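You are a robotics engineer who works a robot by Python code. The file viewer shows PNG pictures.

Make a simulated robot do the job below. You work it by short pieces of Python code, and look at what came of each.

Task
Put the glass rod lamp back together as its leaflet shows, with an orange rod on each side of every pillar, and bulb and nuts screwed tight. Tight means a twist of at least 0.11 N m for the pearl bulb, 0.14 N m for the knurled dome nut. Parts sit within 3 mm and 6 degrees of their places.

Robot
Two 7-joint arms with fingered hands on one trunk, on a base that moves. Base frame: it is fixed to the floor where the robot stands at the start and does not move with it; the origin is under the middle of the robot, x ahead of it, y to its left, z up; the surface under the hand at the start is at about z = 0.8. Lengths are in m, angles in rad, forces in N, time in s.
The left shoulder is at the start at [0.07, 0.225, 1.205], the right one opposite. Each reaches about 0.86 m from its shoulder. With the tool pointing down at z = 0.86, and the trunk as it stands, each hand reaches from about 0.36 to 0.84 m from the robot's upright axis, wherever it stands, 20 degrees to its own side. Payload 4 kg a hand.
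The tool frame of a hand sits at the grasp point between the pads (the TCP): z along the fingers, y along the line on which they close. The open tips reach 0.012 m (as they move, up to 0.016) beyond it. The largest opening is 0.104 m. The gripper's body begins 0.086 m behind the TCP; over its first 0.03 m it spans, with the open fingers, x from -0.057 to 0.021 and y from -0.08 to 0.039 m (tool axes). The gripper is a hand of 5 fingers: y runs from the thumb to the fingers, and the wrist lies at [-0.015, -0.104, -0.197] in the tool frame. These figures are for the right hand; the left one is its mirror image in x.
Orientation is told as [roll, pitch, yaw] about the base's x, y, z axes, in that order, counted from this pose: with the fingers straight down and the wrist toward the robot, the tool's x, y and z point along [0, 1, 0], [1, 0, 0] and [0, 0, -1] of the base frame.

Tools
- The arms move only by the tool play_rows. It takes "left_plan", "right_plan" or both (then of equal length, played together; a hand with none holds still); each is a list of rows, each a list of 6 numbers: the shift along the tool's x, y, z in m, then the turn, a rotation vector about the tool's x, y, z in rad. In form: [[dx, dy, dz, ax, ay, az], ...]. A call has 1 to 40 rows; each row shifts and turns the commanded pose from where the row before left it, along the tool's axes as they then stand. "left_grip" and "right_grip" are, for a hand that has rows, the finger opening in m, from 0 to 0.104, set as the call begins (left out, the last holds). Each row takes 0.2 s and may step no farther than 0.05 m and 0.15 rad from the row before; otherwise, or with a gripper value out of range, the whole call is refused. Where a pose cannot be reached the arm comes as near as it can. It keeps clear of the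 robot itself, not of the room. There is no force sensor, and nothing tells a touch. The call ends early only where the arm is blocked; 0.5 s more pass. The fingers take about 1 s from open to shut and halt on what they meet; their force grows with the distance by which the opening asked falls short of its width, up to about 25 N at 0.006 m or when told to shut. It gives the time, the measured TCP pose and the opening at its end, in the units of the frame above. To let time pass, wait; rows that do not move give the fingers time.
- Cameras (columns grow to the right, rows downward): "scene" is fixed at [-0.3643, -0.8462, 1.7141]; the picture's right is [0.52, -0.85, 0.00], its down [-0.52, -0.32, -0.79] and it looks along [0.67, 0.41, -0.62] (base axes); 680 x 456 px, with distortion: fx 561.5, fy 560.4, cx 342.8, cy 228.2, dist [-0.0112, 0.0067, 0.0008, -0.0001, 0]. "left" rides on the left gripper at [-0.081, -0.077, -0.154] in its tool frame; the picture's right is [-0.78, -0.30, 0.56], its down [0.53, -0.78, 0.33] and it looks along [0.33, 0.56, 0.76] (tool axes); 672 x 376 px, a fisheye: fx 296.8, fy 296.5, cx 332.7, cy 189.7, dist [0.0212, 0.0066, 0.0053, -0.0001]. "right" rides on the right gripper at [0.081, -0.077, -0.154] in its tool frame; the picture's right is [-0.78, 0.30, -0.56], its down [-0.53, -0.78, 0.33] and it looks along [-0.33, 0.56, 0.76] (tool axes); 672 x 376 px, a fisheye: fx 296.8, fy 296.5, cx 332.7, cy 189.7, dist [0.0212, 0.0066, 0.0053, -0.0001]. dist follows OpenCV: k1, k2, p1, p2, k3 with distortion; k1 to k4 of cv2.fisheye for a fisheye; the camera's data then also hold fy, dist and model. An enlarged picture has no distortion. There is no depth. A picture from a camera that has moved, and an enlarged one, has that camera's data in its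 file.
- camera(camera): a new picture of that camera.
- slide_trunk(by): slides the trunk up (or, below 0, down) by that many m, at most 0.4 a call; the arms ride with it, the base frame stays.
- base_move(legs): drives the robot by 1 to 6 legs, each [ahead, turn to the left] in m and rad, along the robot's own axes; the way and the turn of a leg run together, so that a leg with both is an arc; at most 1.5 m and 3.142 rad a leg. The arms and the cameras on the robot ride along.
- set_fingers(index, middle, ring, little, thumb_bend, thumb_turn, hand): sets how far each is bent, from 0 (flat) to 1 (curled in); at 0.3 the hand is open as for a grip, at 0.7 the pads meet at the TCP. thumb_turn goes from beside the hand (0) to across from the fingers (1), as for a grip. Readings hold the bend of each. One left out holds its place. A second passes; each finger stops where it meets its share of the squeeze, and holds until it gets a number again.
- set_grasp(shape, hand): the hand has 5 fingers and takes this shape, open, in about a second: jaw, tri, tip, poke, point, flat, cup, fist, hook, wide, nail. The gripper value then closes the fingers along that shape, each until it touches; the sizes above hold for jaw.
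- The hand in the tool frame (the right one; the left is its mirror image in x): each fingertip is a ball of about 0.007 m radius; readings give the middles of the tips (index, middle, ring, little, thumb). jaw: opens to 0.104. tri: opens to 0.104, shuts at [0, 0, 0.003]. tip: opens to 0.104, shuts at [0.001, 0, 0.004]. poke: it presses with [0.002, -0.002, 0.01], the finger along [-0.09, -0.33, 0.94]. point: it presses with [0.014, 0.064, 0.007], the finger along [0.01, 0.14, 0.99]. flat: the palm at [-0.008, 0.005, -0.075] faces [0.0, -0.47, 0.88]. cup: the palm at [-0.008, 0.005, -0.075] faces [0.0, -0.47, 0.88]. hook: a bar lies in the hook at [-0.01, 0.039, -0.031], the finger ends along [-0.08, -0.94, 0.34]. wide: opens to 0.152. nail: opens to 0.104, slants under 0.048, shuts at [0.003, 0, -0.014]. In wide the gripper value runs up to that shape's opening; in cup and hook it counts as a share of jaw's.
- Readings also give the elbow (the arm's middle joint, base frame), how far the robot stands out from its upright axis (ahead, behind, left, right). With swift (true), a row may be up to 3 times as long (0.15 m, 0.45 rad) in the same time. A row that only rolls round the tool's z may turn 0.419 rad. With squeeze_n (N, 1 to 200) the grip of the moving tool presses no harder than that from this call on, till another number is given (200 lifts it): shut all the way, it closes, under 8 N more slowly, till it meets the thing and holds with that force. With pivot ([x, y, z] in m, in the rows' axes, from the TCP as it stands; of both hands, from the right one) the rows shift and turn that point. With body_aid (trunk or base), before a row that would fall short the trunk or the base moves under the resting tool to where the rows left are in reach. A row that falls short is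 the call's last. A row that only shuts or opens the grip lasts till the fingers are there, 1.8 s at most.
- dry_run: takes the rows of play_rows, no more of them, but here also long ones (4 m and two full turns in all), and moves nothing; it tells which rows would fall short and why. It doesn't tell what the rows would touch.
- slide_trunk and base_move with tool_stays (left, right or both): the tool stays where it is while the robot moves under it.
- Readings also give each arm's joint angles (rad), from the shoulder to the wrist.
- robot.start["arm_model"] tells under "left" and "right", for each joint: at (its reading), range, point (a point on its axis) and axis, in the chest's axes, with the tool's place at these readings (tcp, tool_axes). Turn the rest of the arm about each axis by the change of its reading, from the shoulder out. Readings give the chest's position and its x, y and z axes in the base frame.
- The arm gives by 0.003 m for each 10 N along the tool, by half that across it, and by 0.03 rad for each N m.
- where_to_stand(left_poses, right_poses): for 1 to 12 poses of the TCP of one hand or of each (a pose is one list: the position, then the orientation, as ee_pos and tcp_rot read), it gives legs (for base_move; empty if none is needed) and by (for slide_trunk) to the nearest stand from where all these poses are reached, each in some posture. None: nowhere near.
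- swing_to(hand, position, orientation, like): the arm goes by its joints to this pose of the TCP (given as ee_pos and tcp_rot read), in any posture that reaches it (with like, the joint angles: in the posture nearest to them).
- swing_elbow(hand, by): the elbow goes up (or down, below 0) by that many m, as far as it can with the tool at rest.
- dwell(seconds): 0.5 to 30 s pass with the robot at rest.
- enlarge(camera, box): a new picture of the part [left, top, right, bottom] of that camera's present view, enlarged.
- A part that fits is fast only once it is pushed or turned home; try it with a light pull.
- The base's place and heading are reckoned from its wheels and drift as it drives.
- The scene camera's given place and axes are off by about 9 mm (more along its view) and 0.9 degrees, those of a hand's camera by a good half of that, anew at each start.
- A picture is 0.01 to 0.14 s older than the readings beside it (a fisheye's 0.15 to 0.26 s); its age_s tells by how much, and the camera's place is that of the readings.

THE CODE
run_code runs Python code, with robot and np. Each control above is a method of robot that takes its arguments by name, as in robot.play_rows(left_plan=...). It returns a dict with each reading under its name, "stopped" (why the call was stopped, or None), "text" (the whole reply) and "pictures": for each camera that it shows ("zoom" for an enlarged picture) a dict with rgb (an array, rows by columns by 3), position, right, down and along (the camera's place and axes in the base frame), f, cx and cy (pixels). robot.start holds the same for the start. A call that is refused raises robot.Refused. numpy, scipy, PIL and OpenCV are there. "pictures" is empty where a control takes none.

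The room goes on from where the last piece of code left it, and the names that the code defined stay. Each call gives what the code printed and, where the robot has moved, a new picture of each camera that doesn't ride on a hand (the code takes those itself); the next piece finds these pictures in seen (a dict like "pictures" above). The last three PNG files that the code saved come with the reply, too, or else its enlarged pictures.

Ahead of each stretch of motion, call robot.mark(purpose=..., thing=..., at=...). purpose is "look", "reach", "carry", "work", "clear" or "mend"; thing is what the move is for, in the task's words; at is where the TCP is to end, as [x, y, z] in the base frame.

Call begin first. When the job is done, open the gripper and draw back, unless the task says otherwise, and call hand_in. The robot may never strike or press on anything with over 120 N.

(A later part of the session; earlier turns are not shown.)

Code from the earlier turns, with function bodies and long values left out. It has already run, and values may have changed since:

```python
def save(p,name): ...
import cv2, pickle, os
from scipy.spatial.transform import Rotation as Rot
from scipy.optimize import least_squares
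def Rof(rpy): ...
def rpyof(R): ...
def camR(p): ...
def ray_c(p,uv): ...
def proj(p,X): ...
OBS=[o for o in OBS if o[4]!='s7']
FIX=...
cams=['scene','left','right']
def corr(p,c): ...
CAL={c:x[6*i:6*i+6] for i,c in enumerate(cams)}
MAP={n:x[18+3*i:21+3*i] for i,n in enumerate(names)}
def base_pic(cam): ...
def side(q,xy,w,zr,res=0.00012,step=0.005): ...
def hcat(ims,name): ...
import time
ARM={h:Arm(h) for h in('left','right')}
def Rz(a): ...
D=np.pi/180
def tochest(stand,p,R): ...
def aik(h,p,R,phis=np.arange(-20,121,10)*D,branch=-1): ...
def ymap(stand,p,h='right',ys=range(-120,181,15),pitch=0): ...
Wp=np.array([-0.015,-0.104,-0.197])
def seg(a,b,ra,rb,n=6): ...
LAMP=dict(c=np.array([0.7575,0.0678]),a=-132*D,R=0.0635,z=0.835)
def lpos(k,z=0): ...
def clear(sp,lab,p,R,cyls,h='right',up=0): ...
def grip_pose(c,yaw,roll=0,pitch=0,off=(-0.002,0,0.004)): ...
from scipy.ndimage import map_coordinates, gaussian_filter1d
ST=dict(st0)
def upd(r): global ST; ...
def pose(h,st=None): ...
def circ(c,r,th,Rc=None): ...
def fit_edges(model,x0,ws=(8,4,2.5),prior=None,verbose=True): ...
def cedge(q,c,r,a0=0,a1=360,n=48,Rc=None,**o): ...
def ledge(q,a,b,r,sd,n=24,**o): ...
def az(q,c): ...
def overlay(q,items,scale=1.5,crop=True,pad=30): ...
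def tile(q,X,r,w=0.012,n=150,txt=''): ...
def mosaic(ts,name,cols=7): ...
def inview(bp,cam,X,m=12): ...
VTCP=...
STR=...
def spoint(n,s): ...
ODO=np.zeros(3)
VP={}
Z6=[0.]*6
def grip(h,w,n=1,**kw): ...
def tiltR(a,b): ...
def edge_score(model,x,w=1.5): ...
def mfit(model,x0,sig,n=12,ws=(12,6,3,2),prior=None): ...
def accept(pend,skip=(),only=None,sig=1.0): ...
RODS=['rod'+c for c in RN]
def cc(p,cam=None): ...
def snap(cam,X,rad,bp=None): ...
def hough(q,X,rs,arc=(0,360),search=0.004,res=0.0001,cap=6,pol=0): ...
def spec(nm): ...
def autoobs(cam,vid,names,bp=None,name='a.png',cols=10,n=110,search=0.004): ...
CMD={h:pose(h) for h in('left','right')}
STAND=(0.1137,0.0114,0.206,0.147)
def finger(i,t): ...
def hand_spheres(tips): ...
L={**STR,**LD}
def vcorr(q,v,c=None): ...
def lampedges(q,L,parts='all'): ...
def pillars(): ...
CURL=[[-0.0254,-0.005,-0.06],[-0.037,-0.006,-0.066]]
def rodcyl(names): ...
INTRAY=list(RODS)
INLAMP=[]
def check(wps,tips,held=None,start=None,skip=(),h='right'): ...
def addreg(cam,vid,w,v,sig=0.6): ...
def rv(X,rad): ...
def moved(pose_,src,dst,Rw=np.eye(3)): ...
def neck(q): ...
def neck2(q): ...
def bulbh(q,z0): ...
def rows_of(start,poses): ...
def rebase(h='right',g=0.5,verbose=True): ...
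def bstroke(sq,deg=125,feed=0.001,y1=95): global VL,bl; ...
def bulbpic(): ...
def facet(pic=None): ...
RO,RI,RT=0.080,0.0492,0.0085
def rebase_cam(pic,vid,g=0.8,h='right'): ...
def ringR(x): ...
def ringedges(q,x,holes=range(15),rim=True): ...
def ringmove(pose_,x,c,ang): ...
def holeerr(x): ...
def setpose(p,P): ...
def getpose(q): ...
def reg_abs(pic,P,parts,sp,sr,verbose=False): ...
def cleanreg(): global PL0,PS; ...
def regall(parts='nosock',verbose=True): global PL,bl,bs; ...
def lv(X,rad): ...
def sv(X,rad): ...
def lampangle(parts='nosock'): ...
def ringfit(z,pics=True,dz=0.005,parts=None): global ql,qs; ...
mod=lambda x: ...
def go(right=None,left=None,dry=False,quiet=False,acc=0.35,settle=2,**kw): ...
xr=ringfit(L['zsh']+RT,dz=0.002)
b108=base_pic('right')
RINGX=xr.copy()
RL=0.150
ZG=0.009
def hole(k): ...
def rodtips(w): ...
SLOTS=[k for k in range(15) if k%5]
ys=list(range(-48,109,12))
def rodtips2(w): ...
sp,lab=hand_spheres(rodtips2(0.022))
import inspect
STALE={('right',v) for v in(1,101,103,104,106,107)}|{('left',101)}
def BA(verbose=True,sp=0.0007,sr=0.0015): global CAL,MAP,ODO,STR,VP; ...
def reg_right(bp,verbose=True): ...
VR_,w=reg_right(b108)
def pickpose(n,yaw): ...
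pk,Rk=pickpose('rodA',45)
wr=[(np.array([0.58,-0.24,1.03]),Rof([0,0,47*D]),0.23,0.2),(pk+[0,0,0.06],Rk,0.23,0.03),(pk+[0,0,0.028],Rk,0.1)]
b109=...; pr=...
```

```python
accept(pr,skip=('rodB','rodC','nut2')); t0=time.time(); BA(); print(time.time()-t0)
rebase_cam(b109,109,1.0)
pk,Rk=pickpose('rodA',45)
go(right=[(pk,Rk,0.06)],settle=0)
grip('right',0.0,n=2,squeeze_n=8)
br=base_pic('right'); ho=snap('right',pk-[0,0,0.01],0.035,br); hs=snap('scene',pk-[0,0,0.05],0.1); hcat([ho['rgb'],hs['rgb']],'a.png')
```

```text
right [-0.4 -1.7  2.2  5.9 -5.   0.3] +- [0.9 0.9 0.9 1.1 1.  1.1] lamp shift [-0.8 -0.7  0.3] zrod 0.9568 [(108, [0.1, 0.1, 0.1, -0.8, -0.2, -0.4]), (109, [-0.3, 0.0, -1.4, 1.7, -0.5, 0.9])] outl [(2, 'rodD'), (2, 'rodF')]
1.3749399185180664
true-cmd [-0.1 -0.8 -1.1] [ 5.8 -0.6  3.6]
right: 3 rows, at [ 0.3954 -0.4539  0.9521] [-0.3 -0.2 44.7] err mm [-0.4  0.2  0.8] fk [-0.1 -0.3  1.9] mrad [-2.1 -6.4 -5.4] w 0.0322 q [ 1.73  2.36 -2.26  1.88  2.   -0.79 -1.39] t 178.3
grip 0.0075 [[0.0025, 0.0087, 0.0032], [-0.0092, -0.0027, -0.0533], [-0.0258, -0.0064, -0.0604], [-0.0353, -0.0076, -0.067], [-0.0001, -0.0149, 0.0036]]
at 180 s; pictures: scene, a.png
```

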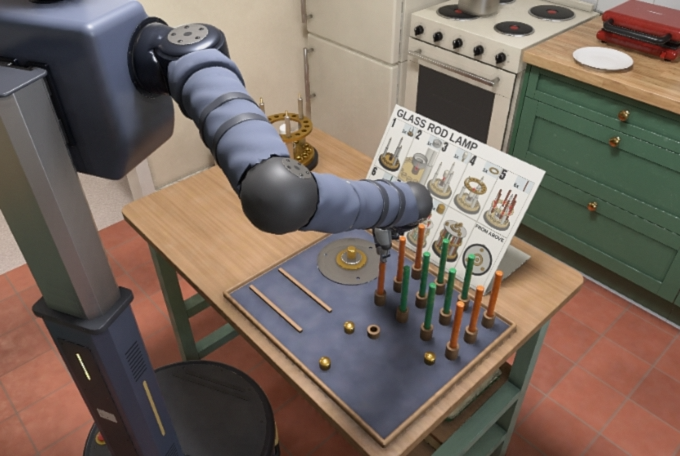

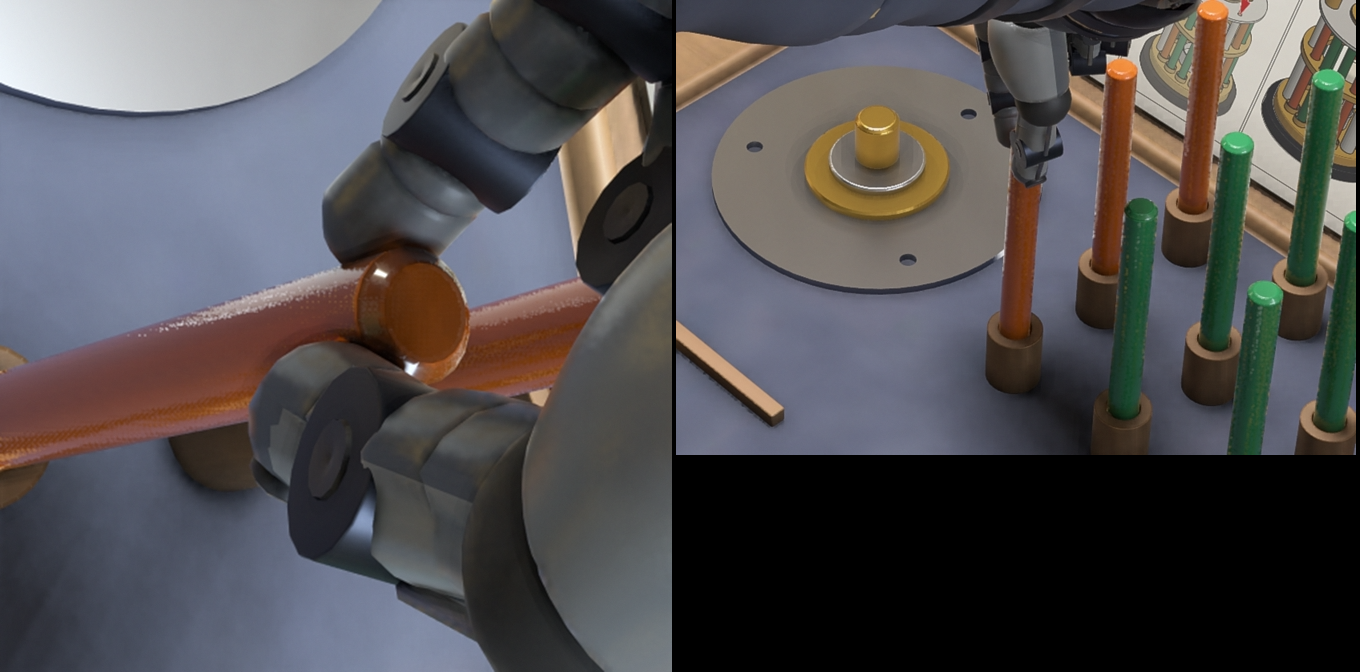

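```python
def occluders(h='right'):
    sp,_=hand_spheres(ST[h+'_fingertips']); p,R=CMD[h]; P=np.c_[sp[:,:3]@R.T+p,sp[:,3]]
    sh=np.array(ST['chest position'])+np.array(ST['chest axes']).T@ARM[h].P[1]; el=np.array(ST[h+'_elbow']); wr=p+R@Wp
    return P,np.array(seg(sh,el,0.062,0.062,12)+seg(el,wr,0.058,0.045,14))
def visible(q,P,cyls,sph,m=0.0008):
    o=q['position']; P=np.atleast_2d(P); d=P-o; ok=np.ones(len(P),bool)
    for c,r,z0,z1 in cyls:
        t=np.clip(((c[:2]-o[:2])@d[:,:2].T)/np.sum(d[:,:2]**2,1),0,1); X=o+d*t[:,None]; dist=np.hypot(*(X[:,:2]-c[:2]).T)
        hw=np.sqrt(np.maximum((r+m)**2-dist**2,0))*np.abs(d[:,2])/np.hypot(d[:,0],d[:,1])
        ok&=~((dist<r+m)&(t<0.999)&(X[:,2]-hw<z1+m)&(X[:,2]+hw>z0))
    if len(sph):
        far=np.linalg.norm(sph[:,:3]-o,axis=1)>sph[:,3]+0.02; S_=sph[far]
        t=np.clip((S_[:,:3]-o)@d.T/np.sum(d*d,1),0,1); dist=np.linalg.norm(o+d[None]*t[...,None]-S_[:,None,:3],axis=2)
        ok&=~np.any(dist<S_[:,3,None]+m,0)
    uv=proj(q,P); H,W=q['rgb'].shape[:2]
    return ok&(uv[:,0]>6)&(uv[:,0]<W-6)&(uv[:,1]>6)&(uv[:,1]<H-6)
def lampcyls(): return pillars()+[(lpos(k),0.0075,0.83,0.981) for k in INLAMP]+[(np.r_[LAMP['c'],0],0.016,0.86,0.92)]
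RR=0.0069
def rodfit(views,B0,T0,cyls,sb=0.010,st=0.005,zlo=0.004,name='a.png',ring=False):
    """bottom and top of the held rod; the length is known, the height comes from its end"""
    hp,ap=occluders(); B0=np.array(B0);T0=np.array(T0); rows=[];rhs=[];rowsT=[];rhsT=[];info=[]; ts=np.arange(zlo,RL-0.014,0.002)/RL
    for q in views:
        sph=hp if q.get('cam')=='right' else np.r_[hp,ap]
        d=np.r_[(B0+T0)[:2]/2-q['position'][:2],0]; d/=np.linalg.norm(d); ex=np.cross(d,[0,0,1.]); res=0.0001; ss=np.arange(-0.022,0.022,res)
        C=B0+ts[:,None]*(T0-B0); P=(C[:,None]+ss[None,:,None]*ex).reshape(-1,3); uv=proj(q,P)
        im=np.stack([map_coordinates(q['rgb'][...,k].astype('float32'),[uv[:,1],uv[:,0]],order=1,mode='nearest') for k in range(3)],-1).reshape(len(ts),len(ss),3)
        sg=max(2,0.9*np.linalg.norm(B0-q['position'])/q['f']/res); G=np.linalg.norm(gaussian_filter1d(im,sg,axis=1,order=1),axis=2)*sg; G=G/(G+4)
        vis=visible(q,(C[:,None]+ss[None,::10,None]*ex).reshape(-1,3),cyls,sph).reshape(len(ts),-1); G=np.where(np.repeat(vis,10,1)[:,:len(ss)],G,0.25)
        k=int(RR/res); Gs=np.roll(G,k,1)+np.roll(G,-k,1); aa=np.arange(-sb,sb,0.0002); bb=np.arange(-st,st,0.0002); idx=np.round((aa[:,None,None]*(1-ts)+bb[None,:,None]*ts+0.022)/res).astype(int)
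        sc=Gs[np.arange(len(ts)),idx].mean(2); i,j=np.unravel_index(sc.argmax(),sc.shape); fv=vis[:,[15,29]].mean(); wq=fv*max(sc.max()-np.median(sc),0)
        rows.append(ex[:2]*wq); rhs.append(aa[i]*wq); rhsT.append(bb[j]*wq); info.append((q.get('cam'),round(aa[i]*1000,1),round(bb[j]*1000,1),round(float(fv),2),round(float(sc.max()-np.median(sc)),2)))
    Am=np.r_[np.array(rows),np.eye(2)*0.003]; db=np.linalg.lstsq(Am,np.r_[rhs,0,0],rcond=None)[0]; dt=np.linalg.lstsq(Am,np.r_[rhsT,0,0],rcond=None)[0]
    x0=np.r_[B0[:2]+db,T0[:2]+dt,B0[2]]
    def ends(x): B=np.array([x[0],x[1],x[4]]); return B,np.r_[x[2:4],x[4]+np.sqrt(RL**2-np.sum((x[2:4]-x[:2])**2))]
    def raw(x):
        B,T=ends(x); e=(T-B)/RL; Rc=tiltR(-e[1],e[0]); o=[]
        for q in views:
            a=az(q,B); o+=[ledge(q,B+e*zlo,T-e*0.008,RR,sd,48) for sd in(1,-1)]; o+=[cedge(q,T,0.0052,a+125,a+235,12,Rc=Rc)]
            if not ring: o+=[cedge(q,B+e*0.002,RR,a-45,a+45,12,Rc=Rc)]
        return o
    masks=[visible(q,P,cyls,hp if q.get('cam')=='right' else np.r_[hp,ap],0.0003 if len(P)==12 else 0.001) for q,P,Pn,o in raw(x0)]
    mod=lambda x:[(q,P[m],Pn[m],o) for (q,P,Pn,o),m in zip(raw(x),masks) if m.sum()>=3]
    zs=np.arange(-0.004,0.0041,0.0004); x0[4]+=max(zs,key=lambda z:edge_score(mod,x0+[0,0,0,0,z]))
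    x=fit_edges(mod,x0,(3,2),prior=lambda y:(y-x0)/0.003,verbose=False); s=edge_score(mod,x); B,T=ends(x)
    if name: hcat([overlay(q,mod(x),1.0 if q.get('cam')!='scene' else 1.4,pad=25) for q in views if any(m[0] is q for m in mod(x))],name)
    return B,T,s,info
def tiltdeg(B,T): return np.round((T-B)[:2]/RL/D,2)
qs=cc(hs); qr=cc(snap('right',pk-[0,0,0.05],0.085,br)); 
B,T,s,info=rodfit([qs,qr],np.r_[MAP['rodA'][:2],STR['zrod']-RL],MAP['rodA'],rodcyl([n for n in INTRAY if n!='rodA']),sb=0.004,zlo=0.032,ring=True)
print(B,T,s,info,tiltdeg(B,T))
```

```text
[ 0.3978 -0.4527  0.8083] [ 0.3973 -0.4561  0.9583] 0.5371560905154528 [('scene', np.float64(-0.2), np.float64(2.2), 0.91, 0.66), ('right', np.float64(-1.6), np.float64(2.0), 0.88, 0.56)] [-0.19 -1.3 ]
at 180 s; pictures: a.png
```

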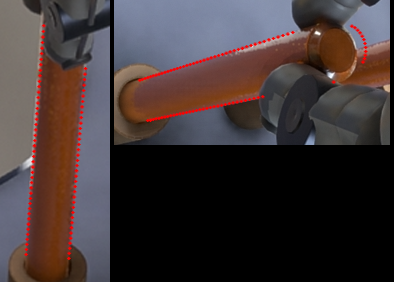

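```python
RODT=[np.array([0.0,-0.002,-0.0055]),np.array([0.0,0.0,0.1445])]   # top and bottom in the tool frame
def slotyaw(k,pref=30,need=0.009):
    sp,lab=hand_spheres(rodtips2(0.023)); cy=pillars()+[(lpos(j),0.007,0.83,0.981) for j in INLAMP]; o=[]
    for y in range(-40,91,2):
        o.append((clear(sp,lab,*grip_pose(lpos(k,L['zpl']+RL-ZG),y*D,0,0,off=(0,-0.0015,0.0035)),cy,up=1)[0],y))
    need=min(need,max(o)[0]-0.0005); c,y=min([a for a in o if a[0]>=need],key=lambda a:abs(a[1]-pref)); return y,round(c*1000,1)
def hoverpose(k,yaw,zb):
    R=Rof([0,0,yaw*D]); e=R@(RODT[0]-RODT[1]); e/=np.linalg.norm(e); R=tiltR(e[1],-e[0])@R
    return np.r_[hole(k)[:2],zb]-R@RODT[1],R
def heldrod(): return np.array(seg(RODT[0]+[0,0,0.005],RODT[1]-[0,0,0.006],0.007,0.007,22))
def carry(n,k,yaw,zlift=None):
    p,R=CMD['right']; ph,Rh=hoverpose(k,yaw,RINGX[2]+0.006); y0=rpyof(R)[2]/D; zc=1.158
    mid=np.array([0.60,-0.25,1.15]); Rm=Rof([0,0,max((y0+yaw)/2,10)*D])
    return [(p+[0,0,0.035],R,0.08,0),(np.r_[p[:2],zlift or 1.14],R,0.22,0.04),(mid,Rm,0.23,0.2),(np.r_[ph[:2],zc+0.01],Rh,0.23,0.03),(ph,Rh,0.12)]
k=6; yaw,c=slotyaw(k); print(yaw,c); n='rodA'
wr=carry(n,k,yaw); check(wr,ST['right_fingertips'],heldrod(),skip=[n])
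def measure_rod(k,zb,name='a.png',ring=False):
    global br,VR_
    regall(verbose=False); p,R=CMD['right']; T0=p+R@RODT[0]; B0=p+R@RODT[1]; M=(B0+T0)/2
    views=[lv(M,0.085),sv(M,0.085)]
    br=base_pic('right'); VR_,w=reg_right(br); views.append(rv(M,0.085))
    B,T,s,info=rodfit(views,B0,T0,lampcyls(),name=name,ring=ring)
    print('rod bottom off hole mm',np.round((B-hole(k))*1000,1),'tilt',tiltdeg(B,T),'score',round(s,2),[tuple(map(float,i[1:])) for i in info]); return B,T,s,w
if go(right=wr,dry=True):
    robot.mark(purpose='carry',thing='orange rod',at=[float(a) for a in lpos(k,0.975)])
    go(right=wr); INTRAY.remove(n); print(ST['right_fingertips'])
    B,T,s,w=measure_rod(k,0)
```

```text
28 9.2
27 rows; wrist 0.305 0.568 clear mm 12.0 held row 26 leaflet 0.118 other hand 0.21
27 rows; every row is in reach
right: 29 rows, at [0.8313 0.086  1.0679] [-0.1  0.8 28.1] err mm [ 1.5  0.8 -1. ] fk [ 0.8  0.6 -0.6] mrad [-1.2  0.1  1.3] w 0.0103 q [ 1.31  0.33 -1.36  1.1   0.97 -1.01  0.56] t 186.4
[[0.0025, 0.0087, 0.0032], [-0.0085, -0.0021, -0.0588], [-0.0255, -0.005, -0.0659], [-0.0371, -0.0057, -0.0703], [0.0, -0.0129, 0.0018]]
scores [0.47 0.47 0.46 0.45 0.44] [ 0.0011  0.0012 -0.0005 -0.0044  0.0002 -0.0028]
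rod bottom off hole mm [-4.8  1.3  4.1] tilt [ 2.82 -0.36] score 0.44 [(1.8, -1.8, 0.9, 0.83), (-4.0, 1.8, 0.58, 0.71), (1.0, -1.8, 0.92, 0.79)]
at 186 s; pictures: scene, a.png
```

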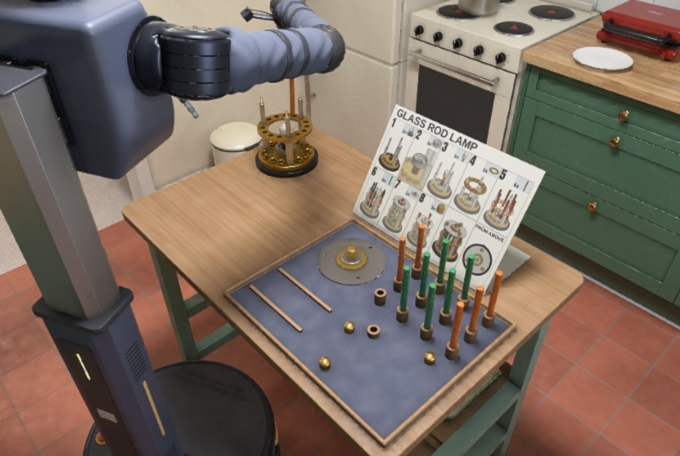

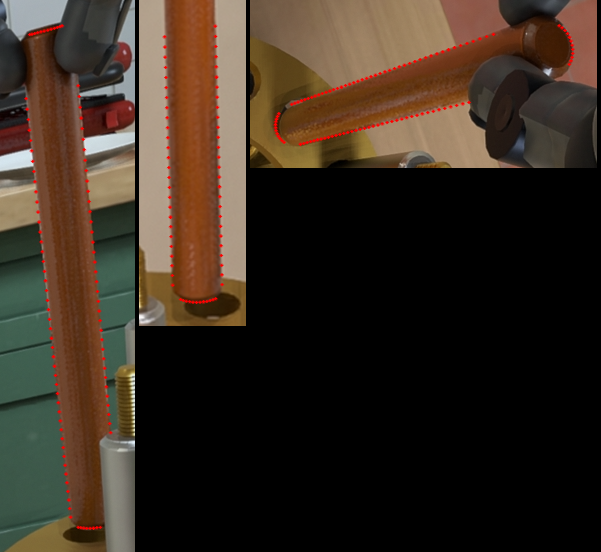

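```python
src=inspect.getsource if False else None
def rodmove(pose_,B,T,dst):
    e=(T-B)/np.linalg.norm(T-B); Rw=Rot.align_vectors([[0,0,1.]],[e])[0].as_matrix(); return moved(pose_,B,dst,Rw)
B=B+[0,0,0.0009]; T=T+[0,0,0.0009]
def rodends(q,B,T,e,Rc,ring):
    a=az(q,B); o=[]
    dT=np.arctan2(q['position'][2]-T[2],np.linalg.norm(q['position'][:2]-T[:2])); dB=np.arctan2(q['position'][2]-B[2],np.linalg.norm(q['position'][:2]-B[:2]))
    o+=[cedge(q,T,0.005,a+135,a+225,12,Rc=Rc) if dT<0.8 else cedge(q,T-e*0.002,RR,a+125,a+235,12,Rc=Rc)]
    if not ring: o+=[cedge(q,B,0.005,a-40,a+40,12,Rc=Rc) if dB<0.8 else cedge(q,B+e*0.002,RR,a-45,a+45,12,Rc=Rc)]
    return o
def rodfit(views,B0,T0,cyls,sb=0.012,st=0.005,zlo=0.004,name='a.png',ring=False):
    hp,ap=occluders(); B0=np.array(B0);T0=np.array(T0); rows=[];rhs=[];rhsT=[];info=[]
    if ring: zlo=max(zlo,RINGX[2]+0.004-B0[2])
    ts=np.arange(zlo,RL-0.014,0.002)/RL
    for q in views:
        sph=hp if q.get('cam')=='right' else np.r_[hp,ap]
        d=np.r_[(B0+T0)[:2]/2-q['position'][:2],0]; d/=np.linalg.norm(d); ex=np.cross(d,[0,0,1.]); res=0.0001; ss=np.arange(-0.022,0.022,res)
        C=B0+ts[:,None]*(T0-B0); P=(C[:,None]+ss[None,:,None]*ex).reshape(-1,3); uv=proj(q,P)
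        im=np.stack([map_coordinates(q['rgb'][...,k].astype('float32'),[uv[:,1],uv[:,0]],order=1,mode='nearest') for k in range(3)],-1).reshape(len(ts),len(ss),3)
        sg=max(2,0.9*np.linalg.norm(B0-q['position'])/q['f']/res); G=np.linalg.norm(gaussian_filter1d(im,sg,axis=1,order=1),axis=2)*sg; G=G/(G+4)
        vis=visible(q,(C[:,None]+ss[None,::10,None]*ex).reshape(-1,3),cyls,sph).reshape(len(ts),-1); G=np.where(np.repeat(vis,10,1)[:,:len(ss)],G,0.25)
        k=int(RR/res); Gs=np.roll(G,k,1)+np.roll(G,-k,1); aa=np.arange(-sb,sb,0.0002); bb=np.arange(-st,st,0.0002); idx=np.round((aa[:,None,None]*(1-ts)+bb[None,:,None]*ts+0.022)/res).astype(int)
        sc=Gs[np.arange(len(ts)),idx].mean(2); i,j=np.unravel_index(sc.argmax(),sc.shape); fv=vis[:,[15,29]].mean(); wq=fv*max(sc.max()-np.median(sc),0)
        rows.append(ex[:2]*wq); rhs.append(aa[i]*wq); rhsT.append(bb[j]*wq); info.append((q.get('cam'),round(aa[i]*1000,1),round(bb[j]*1000,1),round(float(fv),2),round(float(sc.max()-np.median(sc)),2)))
    Am=np.r_[np.array(rows),np.eye(2)*0.003]; db=np.linalg.lstsq(Am,np.r_[rhs,0,0],rcond=None)[0]; dt=np.linalg.lstsq(Am,np.r_[rhsT,0,0],rcond=None)[0]
    x0=np.r_[B0[:2]+db,T0[:2]+dt,B0[2]]
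    def ends(x): B=np.array([x[0],x[1],x[4]]); return B,np.r_[x[2:4],x[4]+np.sqrt(RL**2-np.sum((x[2:4]-x[:2])**2))]
    def raw(x):
        B,T=ends(x); e=(T-B)/RL; Rc=tiltR(-e[1],e[0]); o=[]
        for q in views: o+=[ledge(q,B+e*zlo,T-e*0.008,RR,sd,48) for sd in(1,-1)]+rodends(q,B,T,e,Rc,ring)
        return o
    masks=[visible(q,P,cyls,hp if q.get('cam')=='right' else np.r_[hp,ap],0.0003 if len(P)==12 else 0.001) for q,P,Pn,o in raw(x0)]
    mod=lambda x:[(q,P[m],Pn[m],o) for (q,P,Pn,o),m in zip(raw(x),masks) if m.sum()>=3]
    zs=np.arange(-0.005,0.0051,0.0004); x0[4]+=max(zs,key=lambda z:edge_score(mod,x0+[0,0,0,0,z]))
    x=fit_edges(mod,x0,(3,2),prior=lambda y:(y-x0)/0.003,verbose=False); s=edge_score(mod,x); B,T=ends(x)
    if name: hcat([overlay(q,mod(x),0.9 if q.get('cam')!='scene' else 1.4,pad=25) for q in views if any(m[0] is q for m in mod(x))],name)
    return B,T,s,info
def setrod(B,T):
    p,R=CMD['right']; RODT[0]=R.T@(T-p); RODT[1]=R.T@(B-p)
RODT0=[r.copy() for r in RODT]; setrod(B,T); print(RODT)
axy=(hole(k)[:2]+lpos(k)[:2])/2; c0=CMD['right']
w1=rodmove(c0,B,T,np.r_[hole(k)[:2],RINGX[2]+0.003]); w2=rodmove(c0,B,T,np.r_[axy,RINGX[2]-0.008]); w3=rodmove(c0,B,T,np.r_[axy,L['zs']+0.005])
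go(right=[(*w1,0.02,0.001),(*w2,0.02,0.002),(*w3,0.07)],acc=0.2)
B,T,s,w=measure_rod(k,0,ring=True); print('off socket',np.round((B-lpos(k,L['zs']))*1000,1),ST['right_fingertips'])
```

```text
[array([-0.0009,  0.0005, -0.0043]), array([ 0.0034, -0.0036,  0.1456])]
right: 13 rows, at [0.8287 0.085  0.9876] [-1.7 -1.7 28. ] err mm [ 1.5 -0.1 -1. ] fk [1.4 0.5 0.7] mrad [-0.4 -2.3  0.1] w 0.0087 q [ 1.19  0.3  -1.42  1.04  0.84 -0.84  0.62] t 189.2
scores [0.39 0.38 0.37 0.37 0.37] [-0.0007  0.0001 -0.0026 -0.0079  0.0004 -0.001 ]
rod bottom off hole mm [ -4.1  -1.3 -77.4] tilt [ 1.99 -0.21] score 0.56 [(3.4, 1.2, 0.69, 0.69), (-1.4, 2.8, 0.83, 0.94), (3.0, 1.4, 0.79, 0.66)]
off socket [-3.8 -2.   3.1] [[0.0011, 0.0088, 0.0042], [-0.0085, -0.0021, -0.0588], [-0.0255, -0.005, -0.0659], [-0.0371, -0.0057, -0.0703], [0.0006, -0.0127, 0.0022]]
at 189 s; pictures: scene, a.png
```

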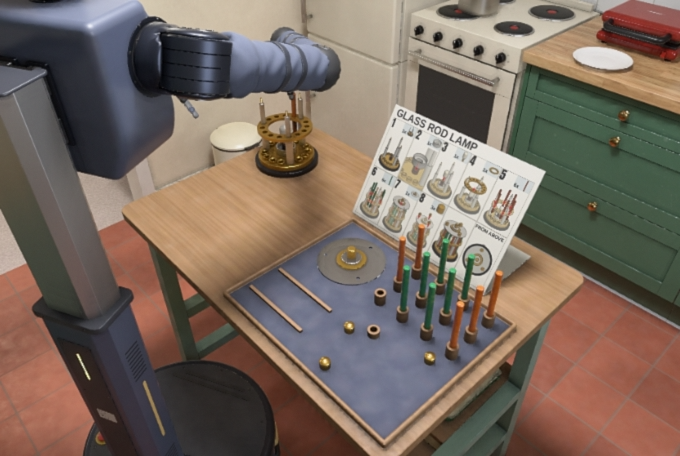

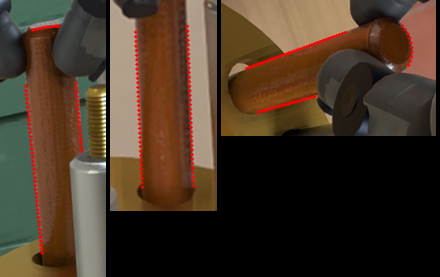

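```python
_vis=visible
def visible(q,P,cyls,sph,m=0.0008):
    ok=_vis(q,P,cyls,sph,m); P=np.atleast_2d(P); o=q['position']
    if np.linalg.norm(P.mean(0)[:2]-LAMP['c'])<0.15:
        for z in(RINGX[2],RINGX[2]-RT):
            t=(z-o[2])/(P[:,2]-o[2]); X=o+(P-o)*t[:,None]; r=np.hypot(*(X[:,:2]-RINGX[:2]).T); ok&=~((t>0)&(t<1)&(r>RI-0.001)&(r<RO+0.001))
    return ok
def lampcyls(): return pillars()+[(lpos(k),0.0075,0.83,0.981) for k in INLAMP]+[(np.r_[LAMP['c'],0],0.016,0.86,0.92),(np.r_[LAMP['c'],0],0.029,0.83,0.853)]
p,R=CMD['right']; M=np.r_[lpos(k)[:2],0.91]; views=[lv(M,0.09),sv(M,0.09)]
B,T,s,info=rodfit(views,B,T,lampcyls(),sb=0.005,st=0.003); print('off socket',np.round((B-lpos(k,L['zs']))*1000,1),'top',np.round((T-lpos(k))[:2]*1000,1),tiltdeg(B,T),s,info)
hcat([side(v,lpos(k),0.02,(0.825,1.0),0.0002) for v in views],'b.png')
```

```text
off socket [-3.3 -2.6 -1.4] top [ 1.1 -2.4] [1.68 0.05] 0.4721280988558729 [('left', np.float64(-0.2), np.float64(0.2), 0.31, 0.24), ('scene', np.float64(0.8), np.float64(-0.4), 0.65, 0.44)]
at 189 s; pictures: a.png, b.png
```

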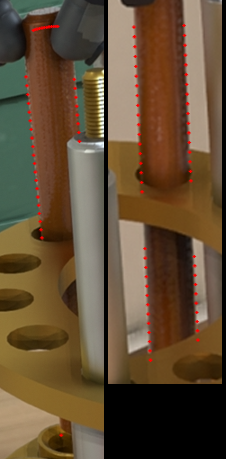

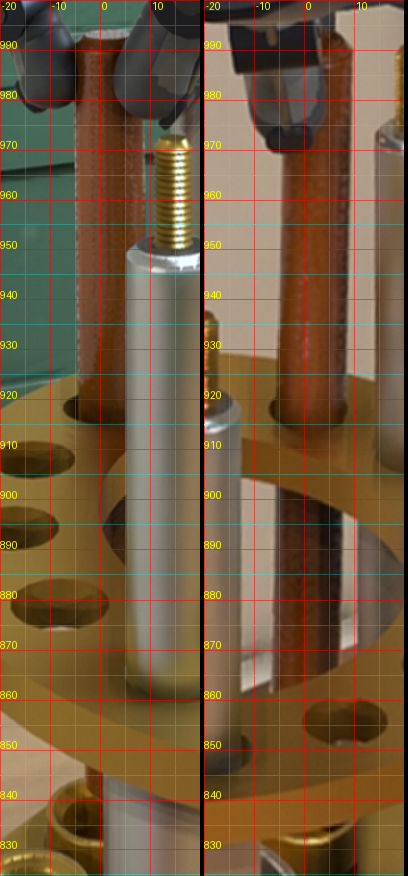

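```python
B=np.r_[lpos(k)[:2]+[-0.0029,-0.00235],0.8423]; T=np.r_[lpos(k)[:2]+[0.0008,-0.0028],0.9923]; c0=CMD['right']
w1=rodmove(c0,B,T,np.r_[lpos(k)[:2],0.840]); w2=rodmove(c0,B,T,np.r_[lpos(k)[:2],L['zpl']+0.0005])
go(right=[(*w1,0.012,0.001),(*w2,0.015)],acc=0.2); print(ST['right_fingertips'])
regall(); views=[lv(M,0.09),sv(M,0.09)]
hcat([side(v,lpos(k),0.02,(0.825,1.0),0.0002) for v in views],'b.png')
```

```text
right: 7 rows, at [0.8278 0.0888 0.977 ] [-2.5 -2.5 28.1] err mm [ 1.3  0.9 -0.4] fk [1.5 1.6 0.9] mrad [-1.8  3.   0.6] w 0.0087 q [ 1.18  0.29 -1.43  1.03  0.79 -0.82  0.65] t 190.7
[[0.0011, 0.0088, 0.0042], [-0.0085, -0.0021, -0.0588], [-0.0255, -0.005, -0.0659], [-0.0371, -0.0057, -0.0703], [0.0006, -0.0127, 0.0022]]
left cam moved [-0.2  0.6  0.6 -0.   0.2  1.5]
at 191 s; pictures: scene, b.png
```

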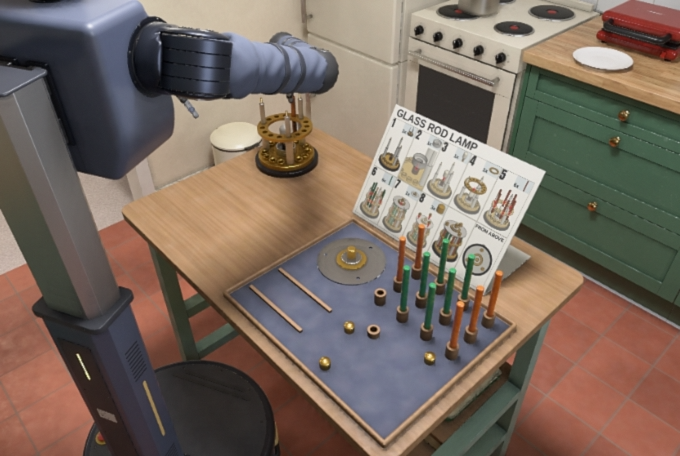

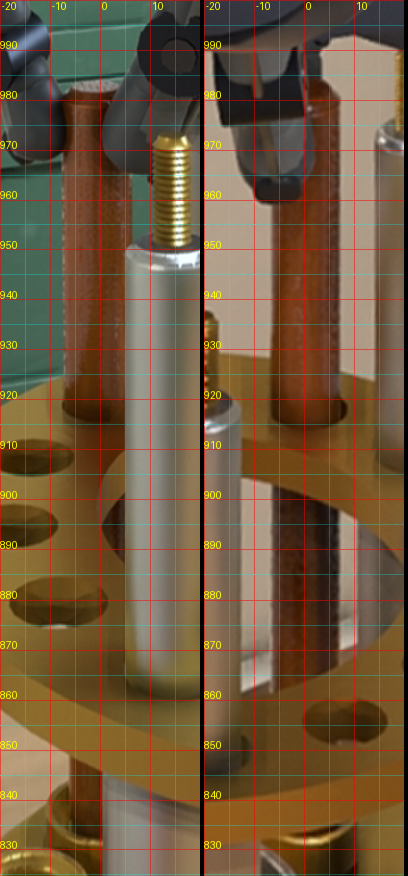

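```python
INLAMP.append(6); VID=[110]; PITCH=-4*D
def pickpose(n,yaw): return grip_pose(np.r_[MAP[n][:2],STR['zrod']-ZG],yaw*D,0,PITCH,off=(0,-0.002,0.0035))
def colour(n): return 'orange rod' if n[3] in 'ABCJKL' else 'green rod'
def leave_and_reach(n,yaw,prev):
    p,R=CMD['right']; pk,Rk=pickpose(n,yaw); y0=rpyof(R)[2]/D
    mid=np.array([0.58,-0.24,1.035]); Rm=Rof([0,PITCH,max((y0+yaw)/2,10)*D])
    wr=[(p+[0,0,0.018],R,0.08,0),(np.r_[p[:2],1.04],R,0.18,0.022),(mid,Rm,0.23,0.2),(pk+[0,0,0.07],Rk,0.23,0.035),(pk+[0,0,0.026],Rk,0.1)]
    dw,cl=check(wr,rodtips2(0.026)); assert go(right=wr,dry=True,quiet=True) and cl>0.002
    robot.mark(purpose='clear',thing=prev,at=[float(p[0]),float(p[1]),1.04])
    upd(robot.play_rows(right_plan=[Z6],right_grip=0.026))
    robot.mark(purpose='reach',thing=colour(n),at=[float(a) for a in pk])
    go(right=wr,quiet=True)
def look_tray(n,name='c.png'):
    b=base_pic('right'); VID[0]+=1; v=VID[0]; VTCP[('right',v)]=pose('right')[0]; q=cc(b,'right'); q['rgb']=b['rgb']; hp,ap=occluders(); ts=[]; good=[]
    for nm in INTRAY+['lidh1','lidh2','lidh3','knob']:
        X=MAP[nm]; cy=rodcyl([m for m in INTRAY if m!=nm])
        if not inview(b,'right',X,10) or not visible(q,circ(X,0.006,np.linspace(0,6,8)),cy,hp,0.001).all(): continue
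        p=snap('right',X,max(0.02,np.linalg.norm(X-b['position'])*0.1),b); Xf,r,s=hough(cc(p),X,search=0.0045,**spec(nm))
        t=tile(cc(p),Xf,r,w=max(0.009,r*1.5),n=100,txt=nm); cv2.putText(t,f'{(Xf-X)[0]*1000:.1f},{(Xf-X)[1]*1000:.1f} {s:.2f}',(2,96),0,0.36,(255,255,255),1); ts.append(t)
        if s>0.55: good.append(('right',v,p,nm,Xf))
    if name and ts: mosaic(ts,name,10)
    print('seen',[(g[3],np.round((g[4]-MAP[g[3]])[:2]*1000,1).tolist()) for g in good])
    assert n in [g[3] for g in good],'target not seen'
    accept(good); BA(verbose=False); rebase_cam(b,v,0.9)
def pick(n,yaw):
    pk,Rk=pickpose(n,yaw); go(right=[(pk,Rk,0.06)],settle=0,quiet=True)
    upd(robot.play_rows(right_plan=[Z6],right_grip=0.0,squeeze_n=8)); f=ST['right_fingertips']; print('grip',ST['right_gripper_width'],f[0],f[4])
    assert 0.005<ST['right_gripper_width']<0.015
    R=CMD['right'][1]; e=R.T@np.array([0,0,1.]); RODT[0]=np.array([0,-0.002,0.0035])+e*ZG; RODT[1]=RODT[0]-e*RL
def hoverpose(k,yaw,zb):
    R=Rof([0,0,yaw*D]); e=R@(RODT[0]-RODT[1]); e/=np.linalg.norm(e); R=tiltR(e[1],-e[0])@R
    return np.r_[hole(k)[:2],zb]-R@RODT[1],R
def carry(n,k,yaw,zlift=1.14):
    p,R=CMD['right']; ph,Rh=hoverpose(k,yaw,RINGX[2]+0.006); y0=rpyof(R)[2]/D
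    mid=np.array([0.60,-0.25,1.15]); Rm=Rof([0,PITCH,max((y0+yaw)/2,10)*D])
    return [(p+[0,0,0.035],R,0.08,0),(np.r_[p[:2],zlift],R,0.22,0.04),(mid,Rm,0.23,0.2),(np.r_[ph[:2],1.168],Rh,0.23,0.03),(ph,Rh,0.12)]
def slotyaw(k,pref=30,need=0.009):
    sp,lab=hand_spheres(rodtips2(0.026)); cy=pillars()+[(lpos(j),0.007,0.83,0.981) for j in INLAMP]; o=[]
    for y in range(-40,91,2):
        o.append((clear(sp,lab,*grip_pose(lpos(k,L['zpl']+RL-ZG),y*D,0,PITCH,off=(0,-0.002,0.0035)),cy,up=1)[0],y))
    need=min(need,max(o)[0]-0.0005); c,y=min([a for a in o if a[0]>=need],key=lambda a:abs(a[1]-pref)); return y,round(c*1000,1)
def bring(n,k,yaw):
    wr=carry(n,k,yaw); dw,cl=check(wr,ST['right_fingertips'],heldrod(),skip=[n]); assert go(right=wr,dry=True,quiet=True) and cl>0.004
    robot.mark(purpose='carry',thing=colour(n),at=[float(a) for a in lpos(k,0.975)])
    go(right=wr,quiet=True); INTRAY.remove(n); f=ST['right_fingertips']; print('held',ST['right_gripper_width'],f[0],f[4],'t',ST['clock'])
    B,T,s,w=measure_rod(k,0); p,R=CMD['right']; e=Rz(-yaw*D)@(T-B)/RL; print('tilt in yawed frame',np.round(e[:2]/D,2),'top off',np.round((T-hole(k))[:2]*1000,1)); return B,T,s
n,k='rodB',9; yaw,c=slotyaw(k); print(yaw,c); py=50
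leave_and_reach(n,py,'orange rod'); look_tray(n); pick(n,py); B,T,s=bring(n,k,yaw)
```

```text
66 9.4
21 rows; wrist 0.329 0.572 clear mm 5.3 th row 0 leaflet 0.12 other hand 0.194
seen [('rodB', [1.3, -0.1]), ('rodE', [1.2, -0.8]), ('rodF', [1.1, -0.9]), ('lidh1', [0.3, -0.2]), ('lidh2', [0.6, -0.2]), ('lidh3', [0.2, -0.3]), ('knob', [0.5, -0.1])]
true-cmd [-1.   0.4  0.3] [ 3.5  2.  -6.7]
grip 0.0095 [0.0016, 0.0094, 0.0037] [-0.0002, -0.0132, 0.0025]
27 rows; wrist 0.352 0.561 clear mm 12.6 held row 24 leaflet 0.126 other hand 0.136
held 0.0067 [0.0007, 0.0104, 0.0043] [0.0003, -0.0136, 0.0031] t 205.5
scores [0.53 0.53 0.53 0.52 0.51] [ 0.0006  0.0015 -0.     -0.0024  0.0022 -0.0017]
rod bottom off hole mm [-0.5  1.5  4.7] tilt [ 1.2  -0.04] score 0.49 [(-0.8, -2.8, 0.99, 0.86), (-1.2, 0.8, 0.45, 0.56), (-1.6, -0.4, 0.84, 0.58)]
tilt in yawed frame [ 0.45 -1.11] top off [2.6 1.4]
at 206 s; pictures: scene, c.png, a.png
```

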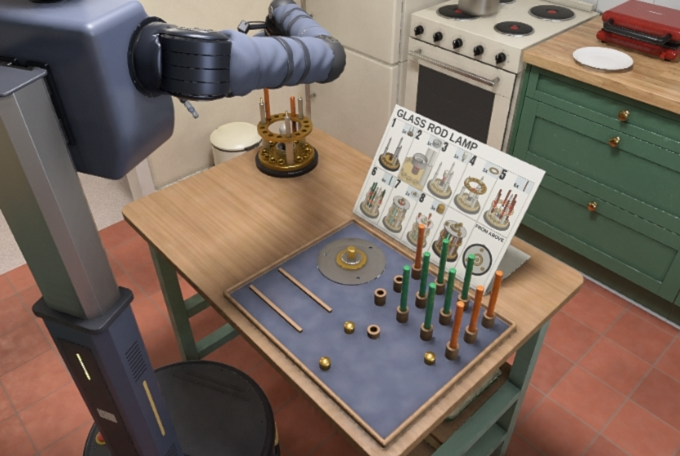

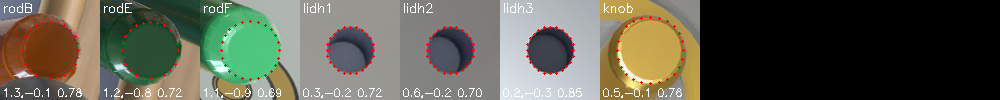

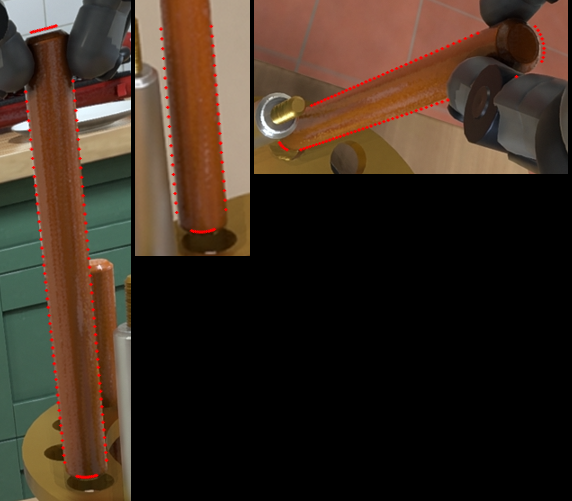

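```python
RL=0.1492
def insert(k,B,T):
    c0=CMD['right']; ax=(hole(k)[:2]+lpos(k)[:2])/2; zend=0.9803-RL
    w1=rodmove(c0,B,T,np.r_[hole(k)[:2],RINGX[2]+0.002]); w2=rodmove(c0,B,T,np.r_[ax,RINGX[2]-0.008]); w3=rodmove(c0,B,T,np.r_[ax,L['zs']+0.006]); w4=rodmove(c0,B,T,np.r_[lpos(k)[:2],zend])
    setrod(B,T); go(right=[(*w1,0.015,0.001),(*w2,0.02,0.002),(*w3,0.08,0.002),(*w4,0.018)],acc=0.2,quiet=True)
    regall(verbose=False); M=np.r_[lpos(k)[:2],0.91]; views=[lv(M,0.09),sv(M,0.09)]
    global br,VR_
    br=base_pic('right'); VR_,w=reg_right(br); views.append(rv(M+[0,0,0.04],0.06))
    B2,T2,s,info=rodfit(views,lpos(k,zend),lpos(k,zend+RL),lampcyls(),sb=0.006,st=0.004,ring=True,name=None)
    print('seated? foot off',np.round((B2-lpos(k))[:2]*1000,1),'top off',np.round((T2-lpos(k))[:2]*1000,1),'top z',round(T2[2],4),'score',round(s,2),'hand err',np.round((pose('right')[0]-CMD['right'][0])*1000,1))
    hcat([side(v,lpos(k),0.016,(0.825,1.0),0.00025) for v in views[:2]],'b.png'); return B2,T2
insert(k,B,T)
```

```text
scores [0.45 0.44 0.43 0.43 0.43] [ 0.0004  0.001  -0.0009 -0.0026  0.0024 -0.0027]
seated? foot off [1.7 0.3] top off [0.7 0.3] top z 0.9809 score 0.55 hand err [ 0.4  1.  -0.6]
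at 209 s; pictures: scene, b.png
```

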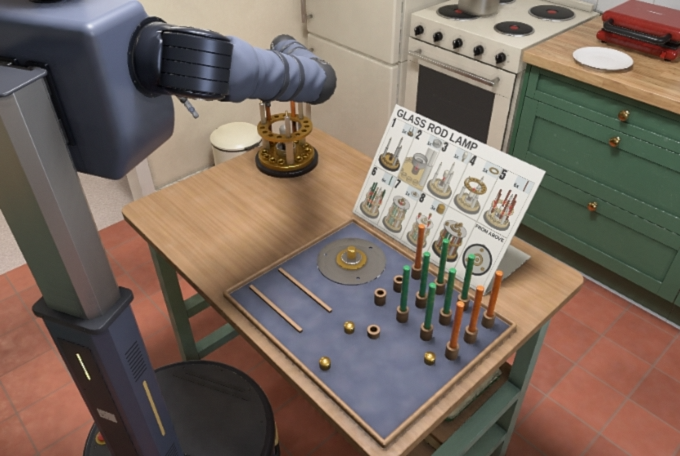

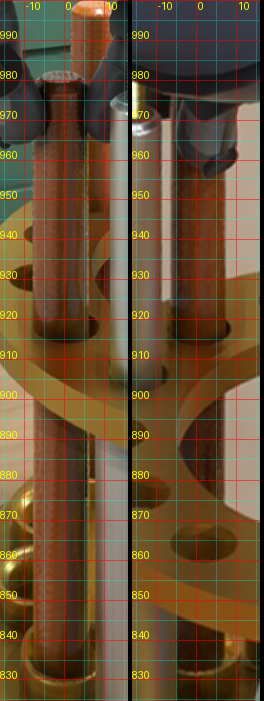

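```python
INLAMP.append(9)
def one(n,k,py,prev):
    yaw,c=slotyaw(k); print('==',n,'slot',k,'yaw',yaw,'room',c)
    leave_and_reach(n,py,prev); look_tray(n,None); pick(n,py); B,T,s=bring(n,k,yaw)
    assert s>0.33 and np.abs(tiltdeg(B,T)).max()<4 and np.linalg.norm((B-hole(k))[:2])<0.009 and 0.001<B[2]-RINGX[2]<0.010,'check the hover'
    B2,T2=insert(k,B,T); INLAMP.append(k)
    assert T2[2]<0.9828 and np.linalg.norm((B2-lpos(k))[:2])<0.003,'check the seat'
one('rodC',4,20,'orange rod')
```

```text
== rodC slot 4 yaw 8 room 9.6
21 rows; wrist 0.337 0.574 clear mm 5.8 th row 0 leaflet 0.124 other hand 0.111
seen [('lidh1', [0.4, 0.3]), ('lidh2', [0.2, 0.7]), ('lidh3', [0.6, 0.8]), ('knob', [0.0, 0.7])]
Traceback (most recent call last):
  File "code102", line 9, in <module>
    one('rodC',4,20,'orange rod')
    ~~~^^^^^^^^^^^^^^^^^^^^^^^^^^
  File "code102", line 5, in one
    leave_and_reach(n,py,prev); look_tray(n,None); pick(n,py); B,T,s=bring(n,k,yaw)
                                ~~~~~~~~~^^^^^^^^
  File "code100", line 24, in look_tray
    assert n in [g[3] for g in good],'target not seen'
           ^^^^^^^^^^^^^^^^^^^^^^^^^
AssertionError: target not seen
at 215 s; pictures: scene, 677_zoom.png, 678_zoom.png, 679_zoom.png
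```

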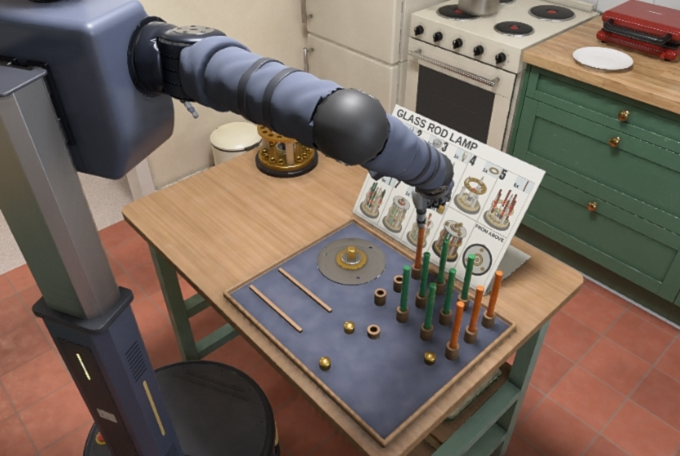

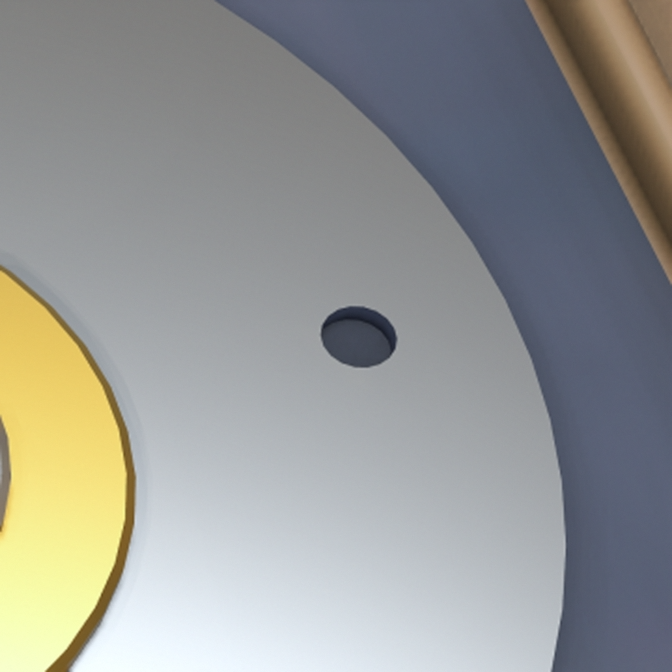

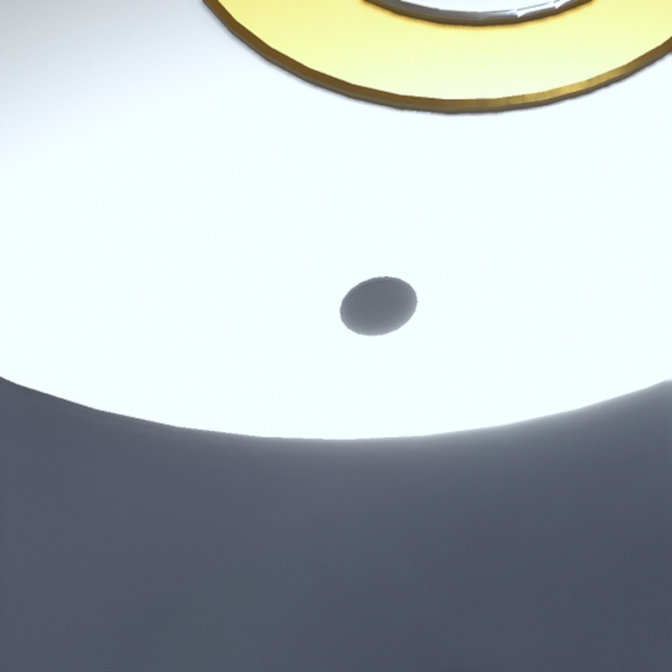

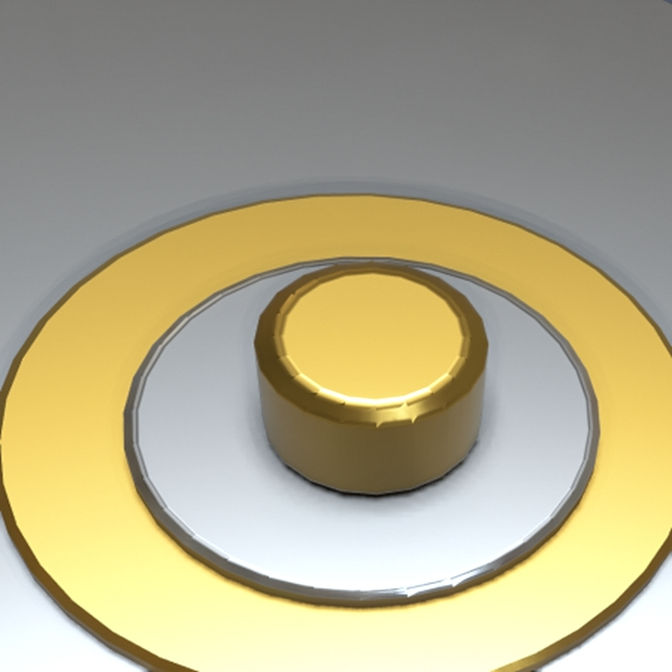

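```python
def look_tray(n,name='c.png',force=False):
    b=base_pic('right'); VID[0]+=1; v=VID[0]; VTCP[('right',v)]=pose('right')[0]; q=cc(b,'right'); q['rgb']=b['rgb']; hp,ap=occluders(); ts=[]; good=[]
    for nm in INTRAY+['lidh1','lidh2','lidh3','knob']:
        X=MAP[nm]; cy=rodcyl([m for m in INTRAY if m!=nm])
        if nm!=n and (not inview(b,'right',X,10) or not visible(q,circ(X,0.006,np.linspace(0,6,8)),cy,hp,0.001).all()): continue
        p=snap('right',X,max(0.02,np.linalg.norm(X-b['position'])*0.1),b); Xf,r,s=hough(cc(p),X,search=0.0045,**spec(nm))
        t=tile(cc(p),Xf,r,w=max(0.009,r*1.5),n=100,txt=nm); cv2.putText(t,f'{(Xf-X)[0]*1000:.1f},{(Xf-X)[1]*1000:.1f} {s:.2f}',(2,96),0,0.36,(255,255,255),1); ts.append(t)
        if s>0.55 or (nm==n and force): good.append(('right',v,p,nm,Xf))
    mosaic(ts,'c.png',10)
    print('seen',[(g[3],np.round((g[4]-MAP[g[3]])[:2]*1000,1).tolist()) for g in good])
    assert n in [g[3] for g in good],'target not seen'
    accept(good); BA(verbose=False); rebase_cam(b,v,0.9)
look_tray('rodC')
```

```text
seen [('rodC', [0.4, 1.2]), ('lidh1', [0.4, 0.3]), ('lidh2', [0.2, 0.7]), ('lidh3', [0.6, 0.8]), ('knob', [0.0, 0.7])]
true-cmd [ 0.4 -0.   0.8] [-2.3  0.3  3.5]
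at 215 s; pictures: c.png
```

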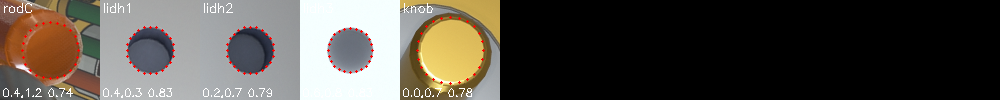

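```python
def finish(n,k,py,yaw):
    pick(n,py); B,T,s=bring(n,k,yaw)
    assert s>0.33 and np.abs(tiltdeg(B,T)).max()<4 and np.linalg.norm((B-hole(k))[:2])<0.009 and 0.001<B[2]-RINGX[2]<0.010,'check the hover'
    B2,T2=insert(k,B,T); INLAMP.append(k)
    assert T2[2]<0.9828 and np.linalg.norm((B2-lpos(k))[:2])<0.003,'check the seat'
def one(n,k,py,prev):
    yaw,c=slotyaw(k); print('==',n,'slot',k,'yaw',yaw,'room',c)
    leave_and_reach(n,py,prev); look_tray(n); finish(n,k,py,yaw)
finish('rodC',4,20,8)
```

```text
grip 0.0076 [0.0011, 0.0106, 0.0032] [0.0, -0.0129, 0.0032]
25 rows; wrist 0.286 0.521 clear mm 13.3 held row 24 leaflet 0.067 other hand 0.252
held 0.0083 [0.0002, 0.0084, 0.0043] [0.001, -0.0124, 0.0028] t 223.6
scores [0.5  0.48 0.48 0.47 0.47] [-0.0008  0.0008 -0.0009  0.0005  0.0019  0.0006]
rod bottom off hole mm [0.7 2.6 6.5] tilt [ 1.11 -1.91] score 0.58 [(-2.4, -0.8, 0.98, 0.91), (-12.0, -5.0, 0.0, 0.0), (-2.6, -0.2, 0.92, 0.78)]
tilt in yawed frame [ 0.83 -2.04] top off [ 3.6 -2.4]
scores [0.49 0.48 0.48 0.47 0.47] [-0.0006 -0.0009  0.0002 -0.0001  0.0019  0.    ]
seated? foot off [ 2.3 -1.9] top off [ 0.8 -1.8] top z 0.9759 score 0.51 hand err [ 1.  -0.5 -1.2]
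Traceback (most recent call last):
  File "code104", line 10, in <module>
    finish('rodC',4,20,8)
    ~~~~~~^^^^^^^^^^^^^^^
  File "code104", line 6, in finish
    assert T2[2]<0.9828 and np.linalg.norm((B2-lpos(k))[:2])<0.003,'check the seat'
           ^^^^^^^^^^^^^^^^^^^^^^^^^^^^^^^^^^^^^^^^^^^^^^^^^^^^^^^
AssertionError: check the seat
at 227 s; pictures: scene, a.png, b.png
```

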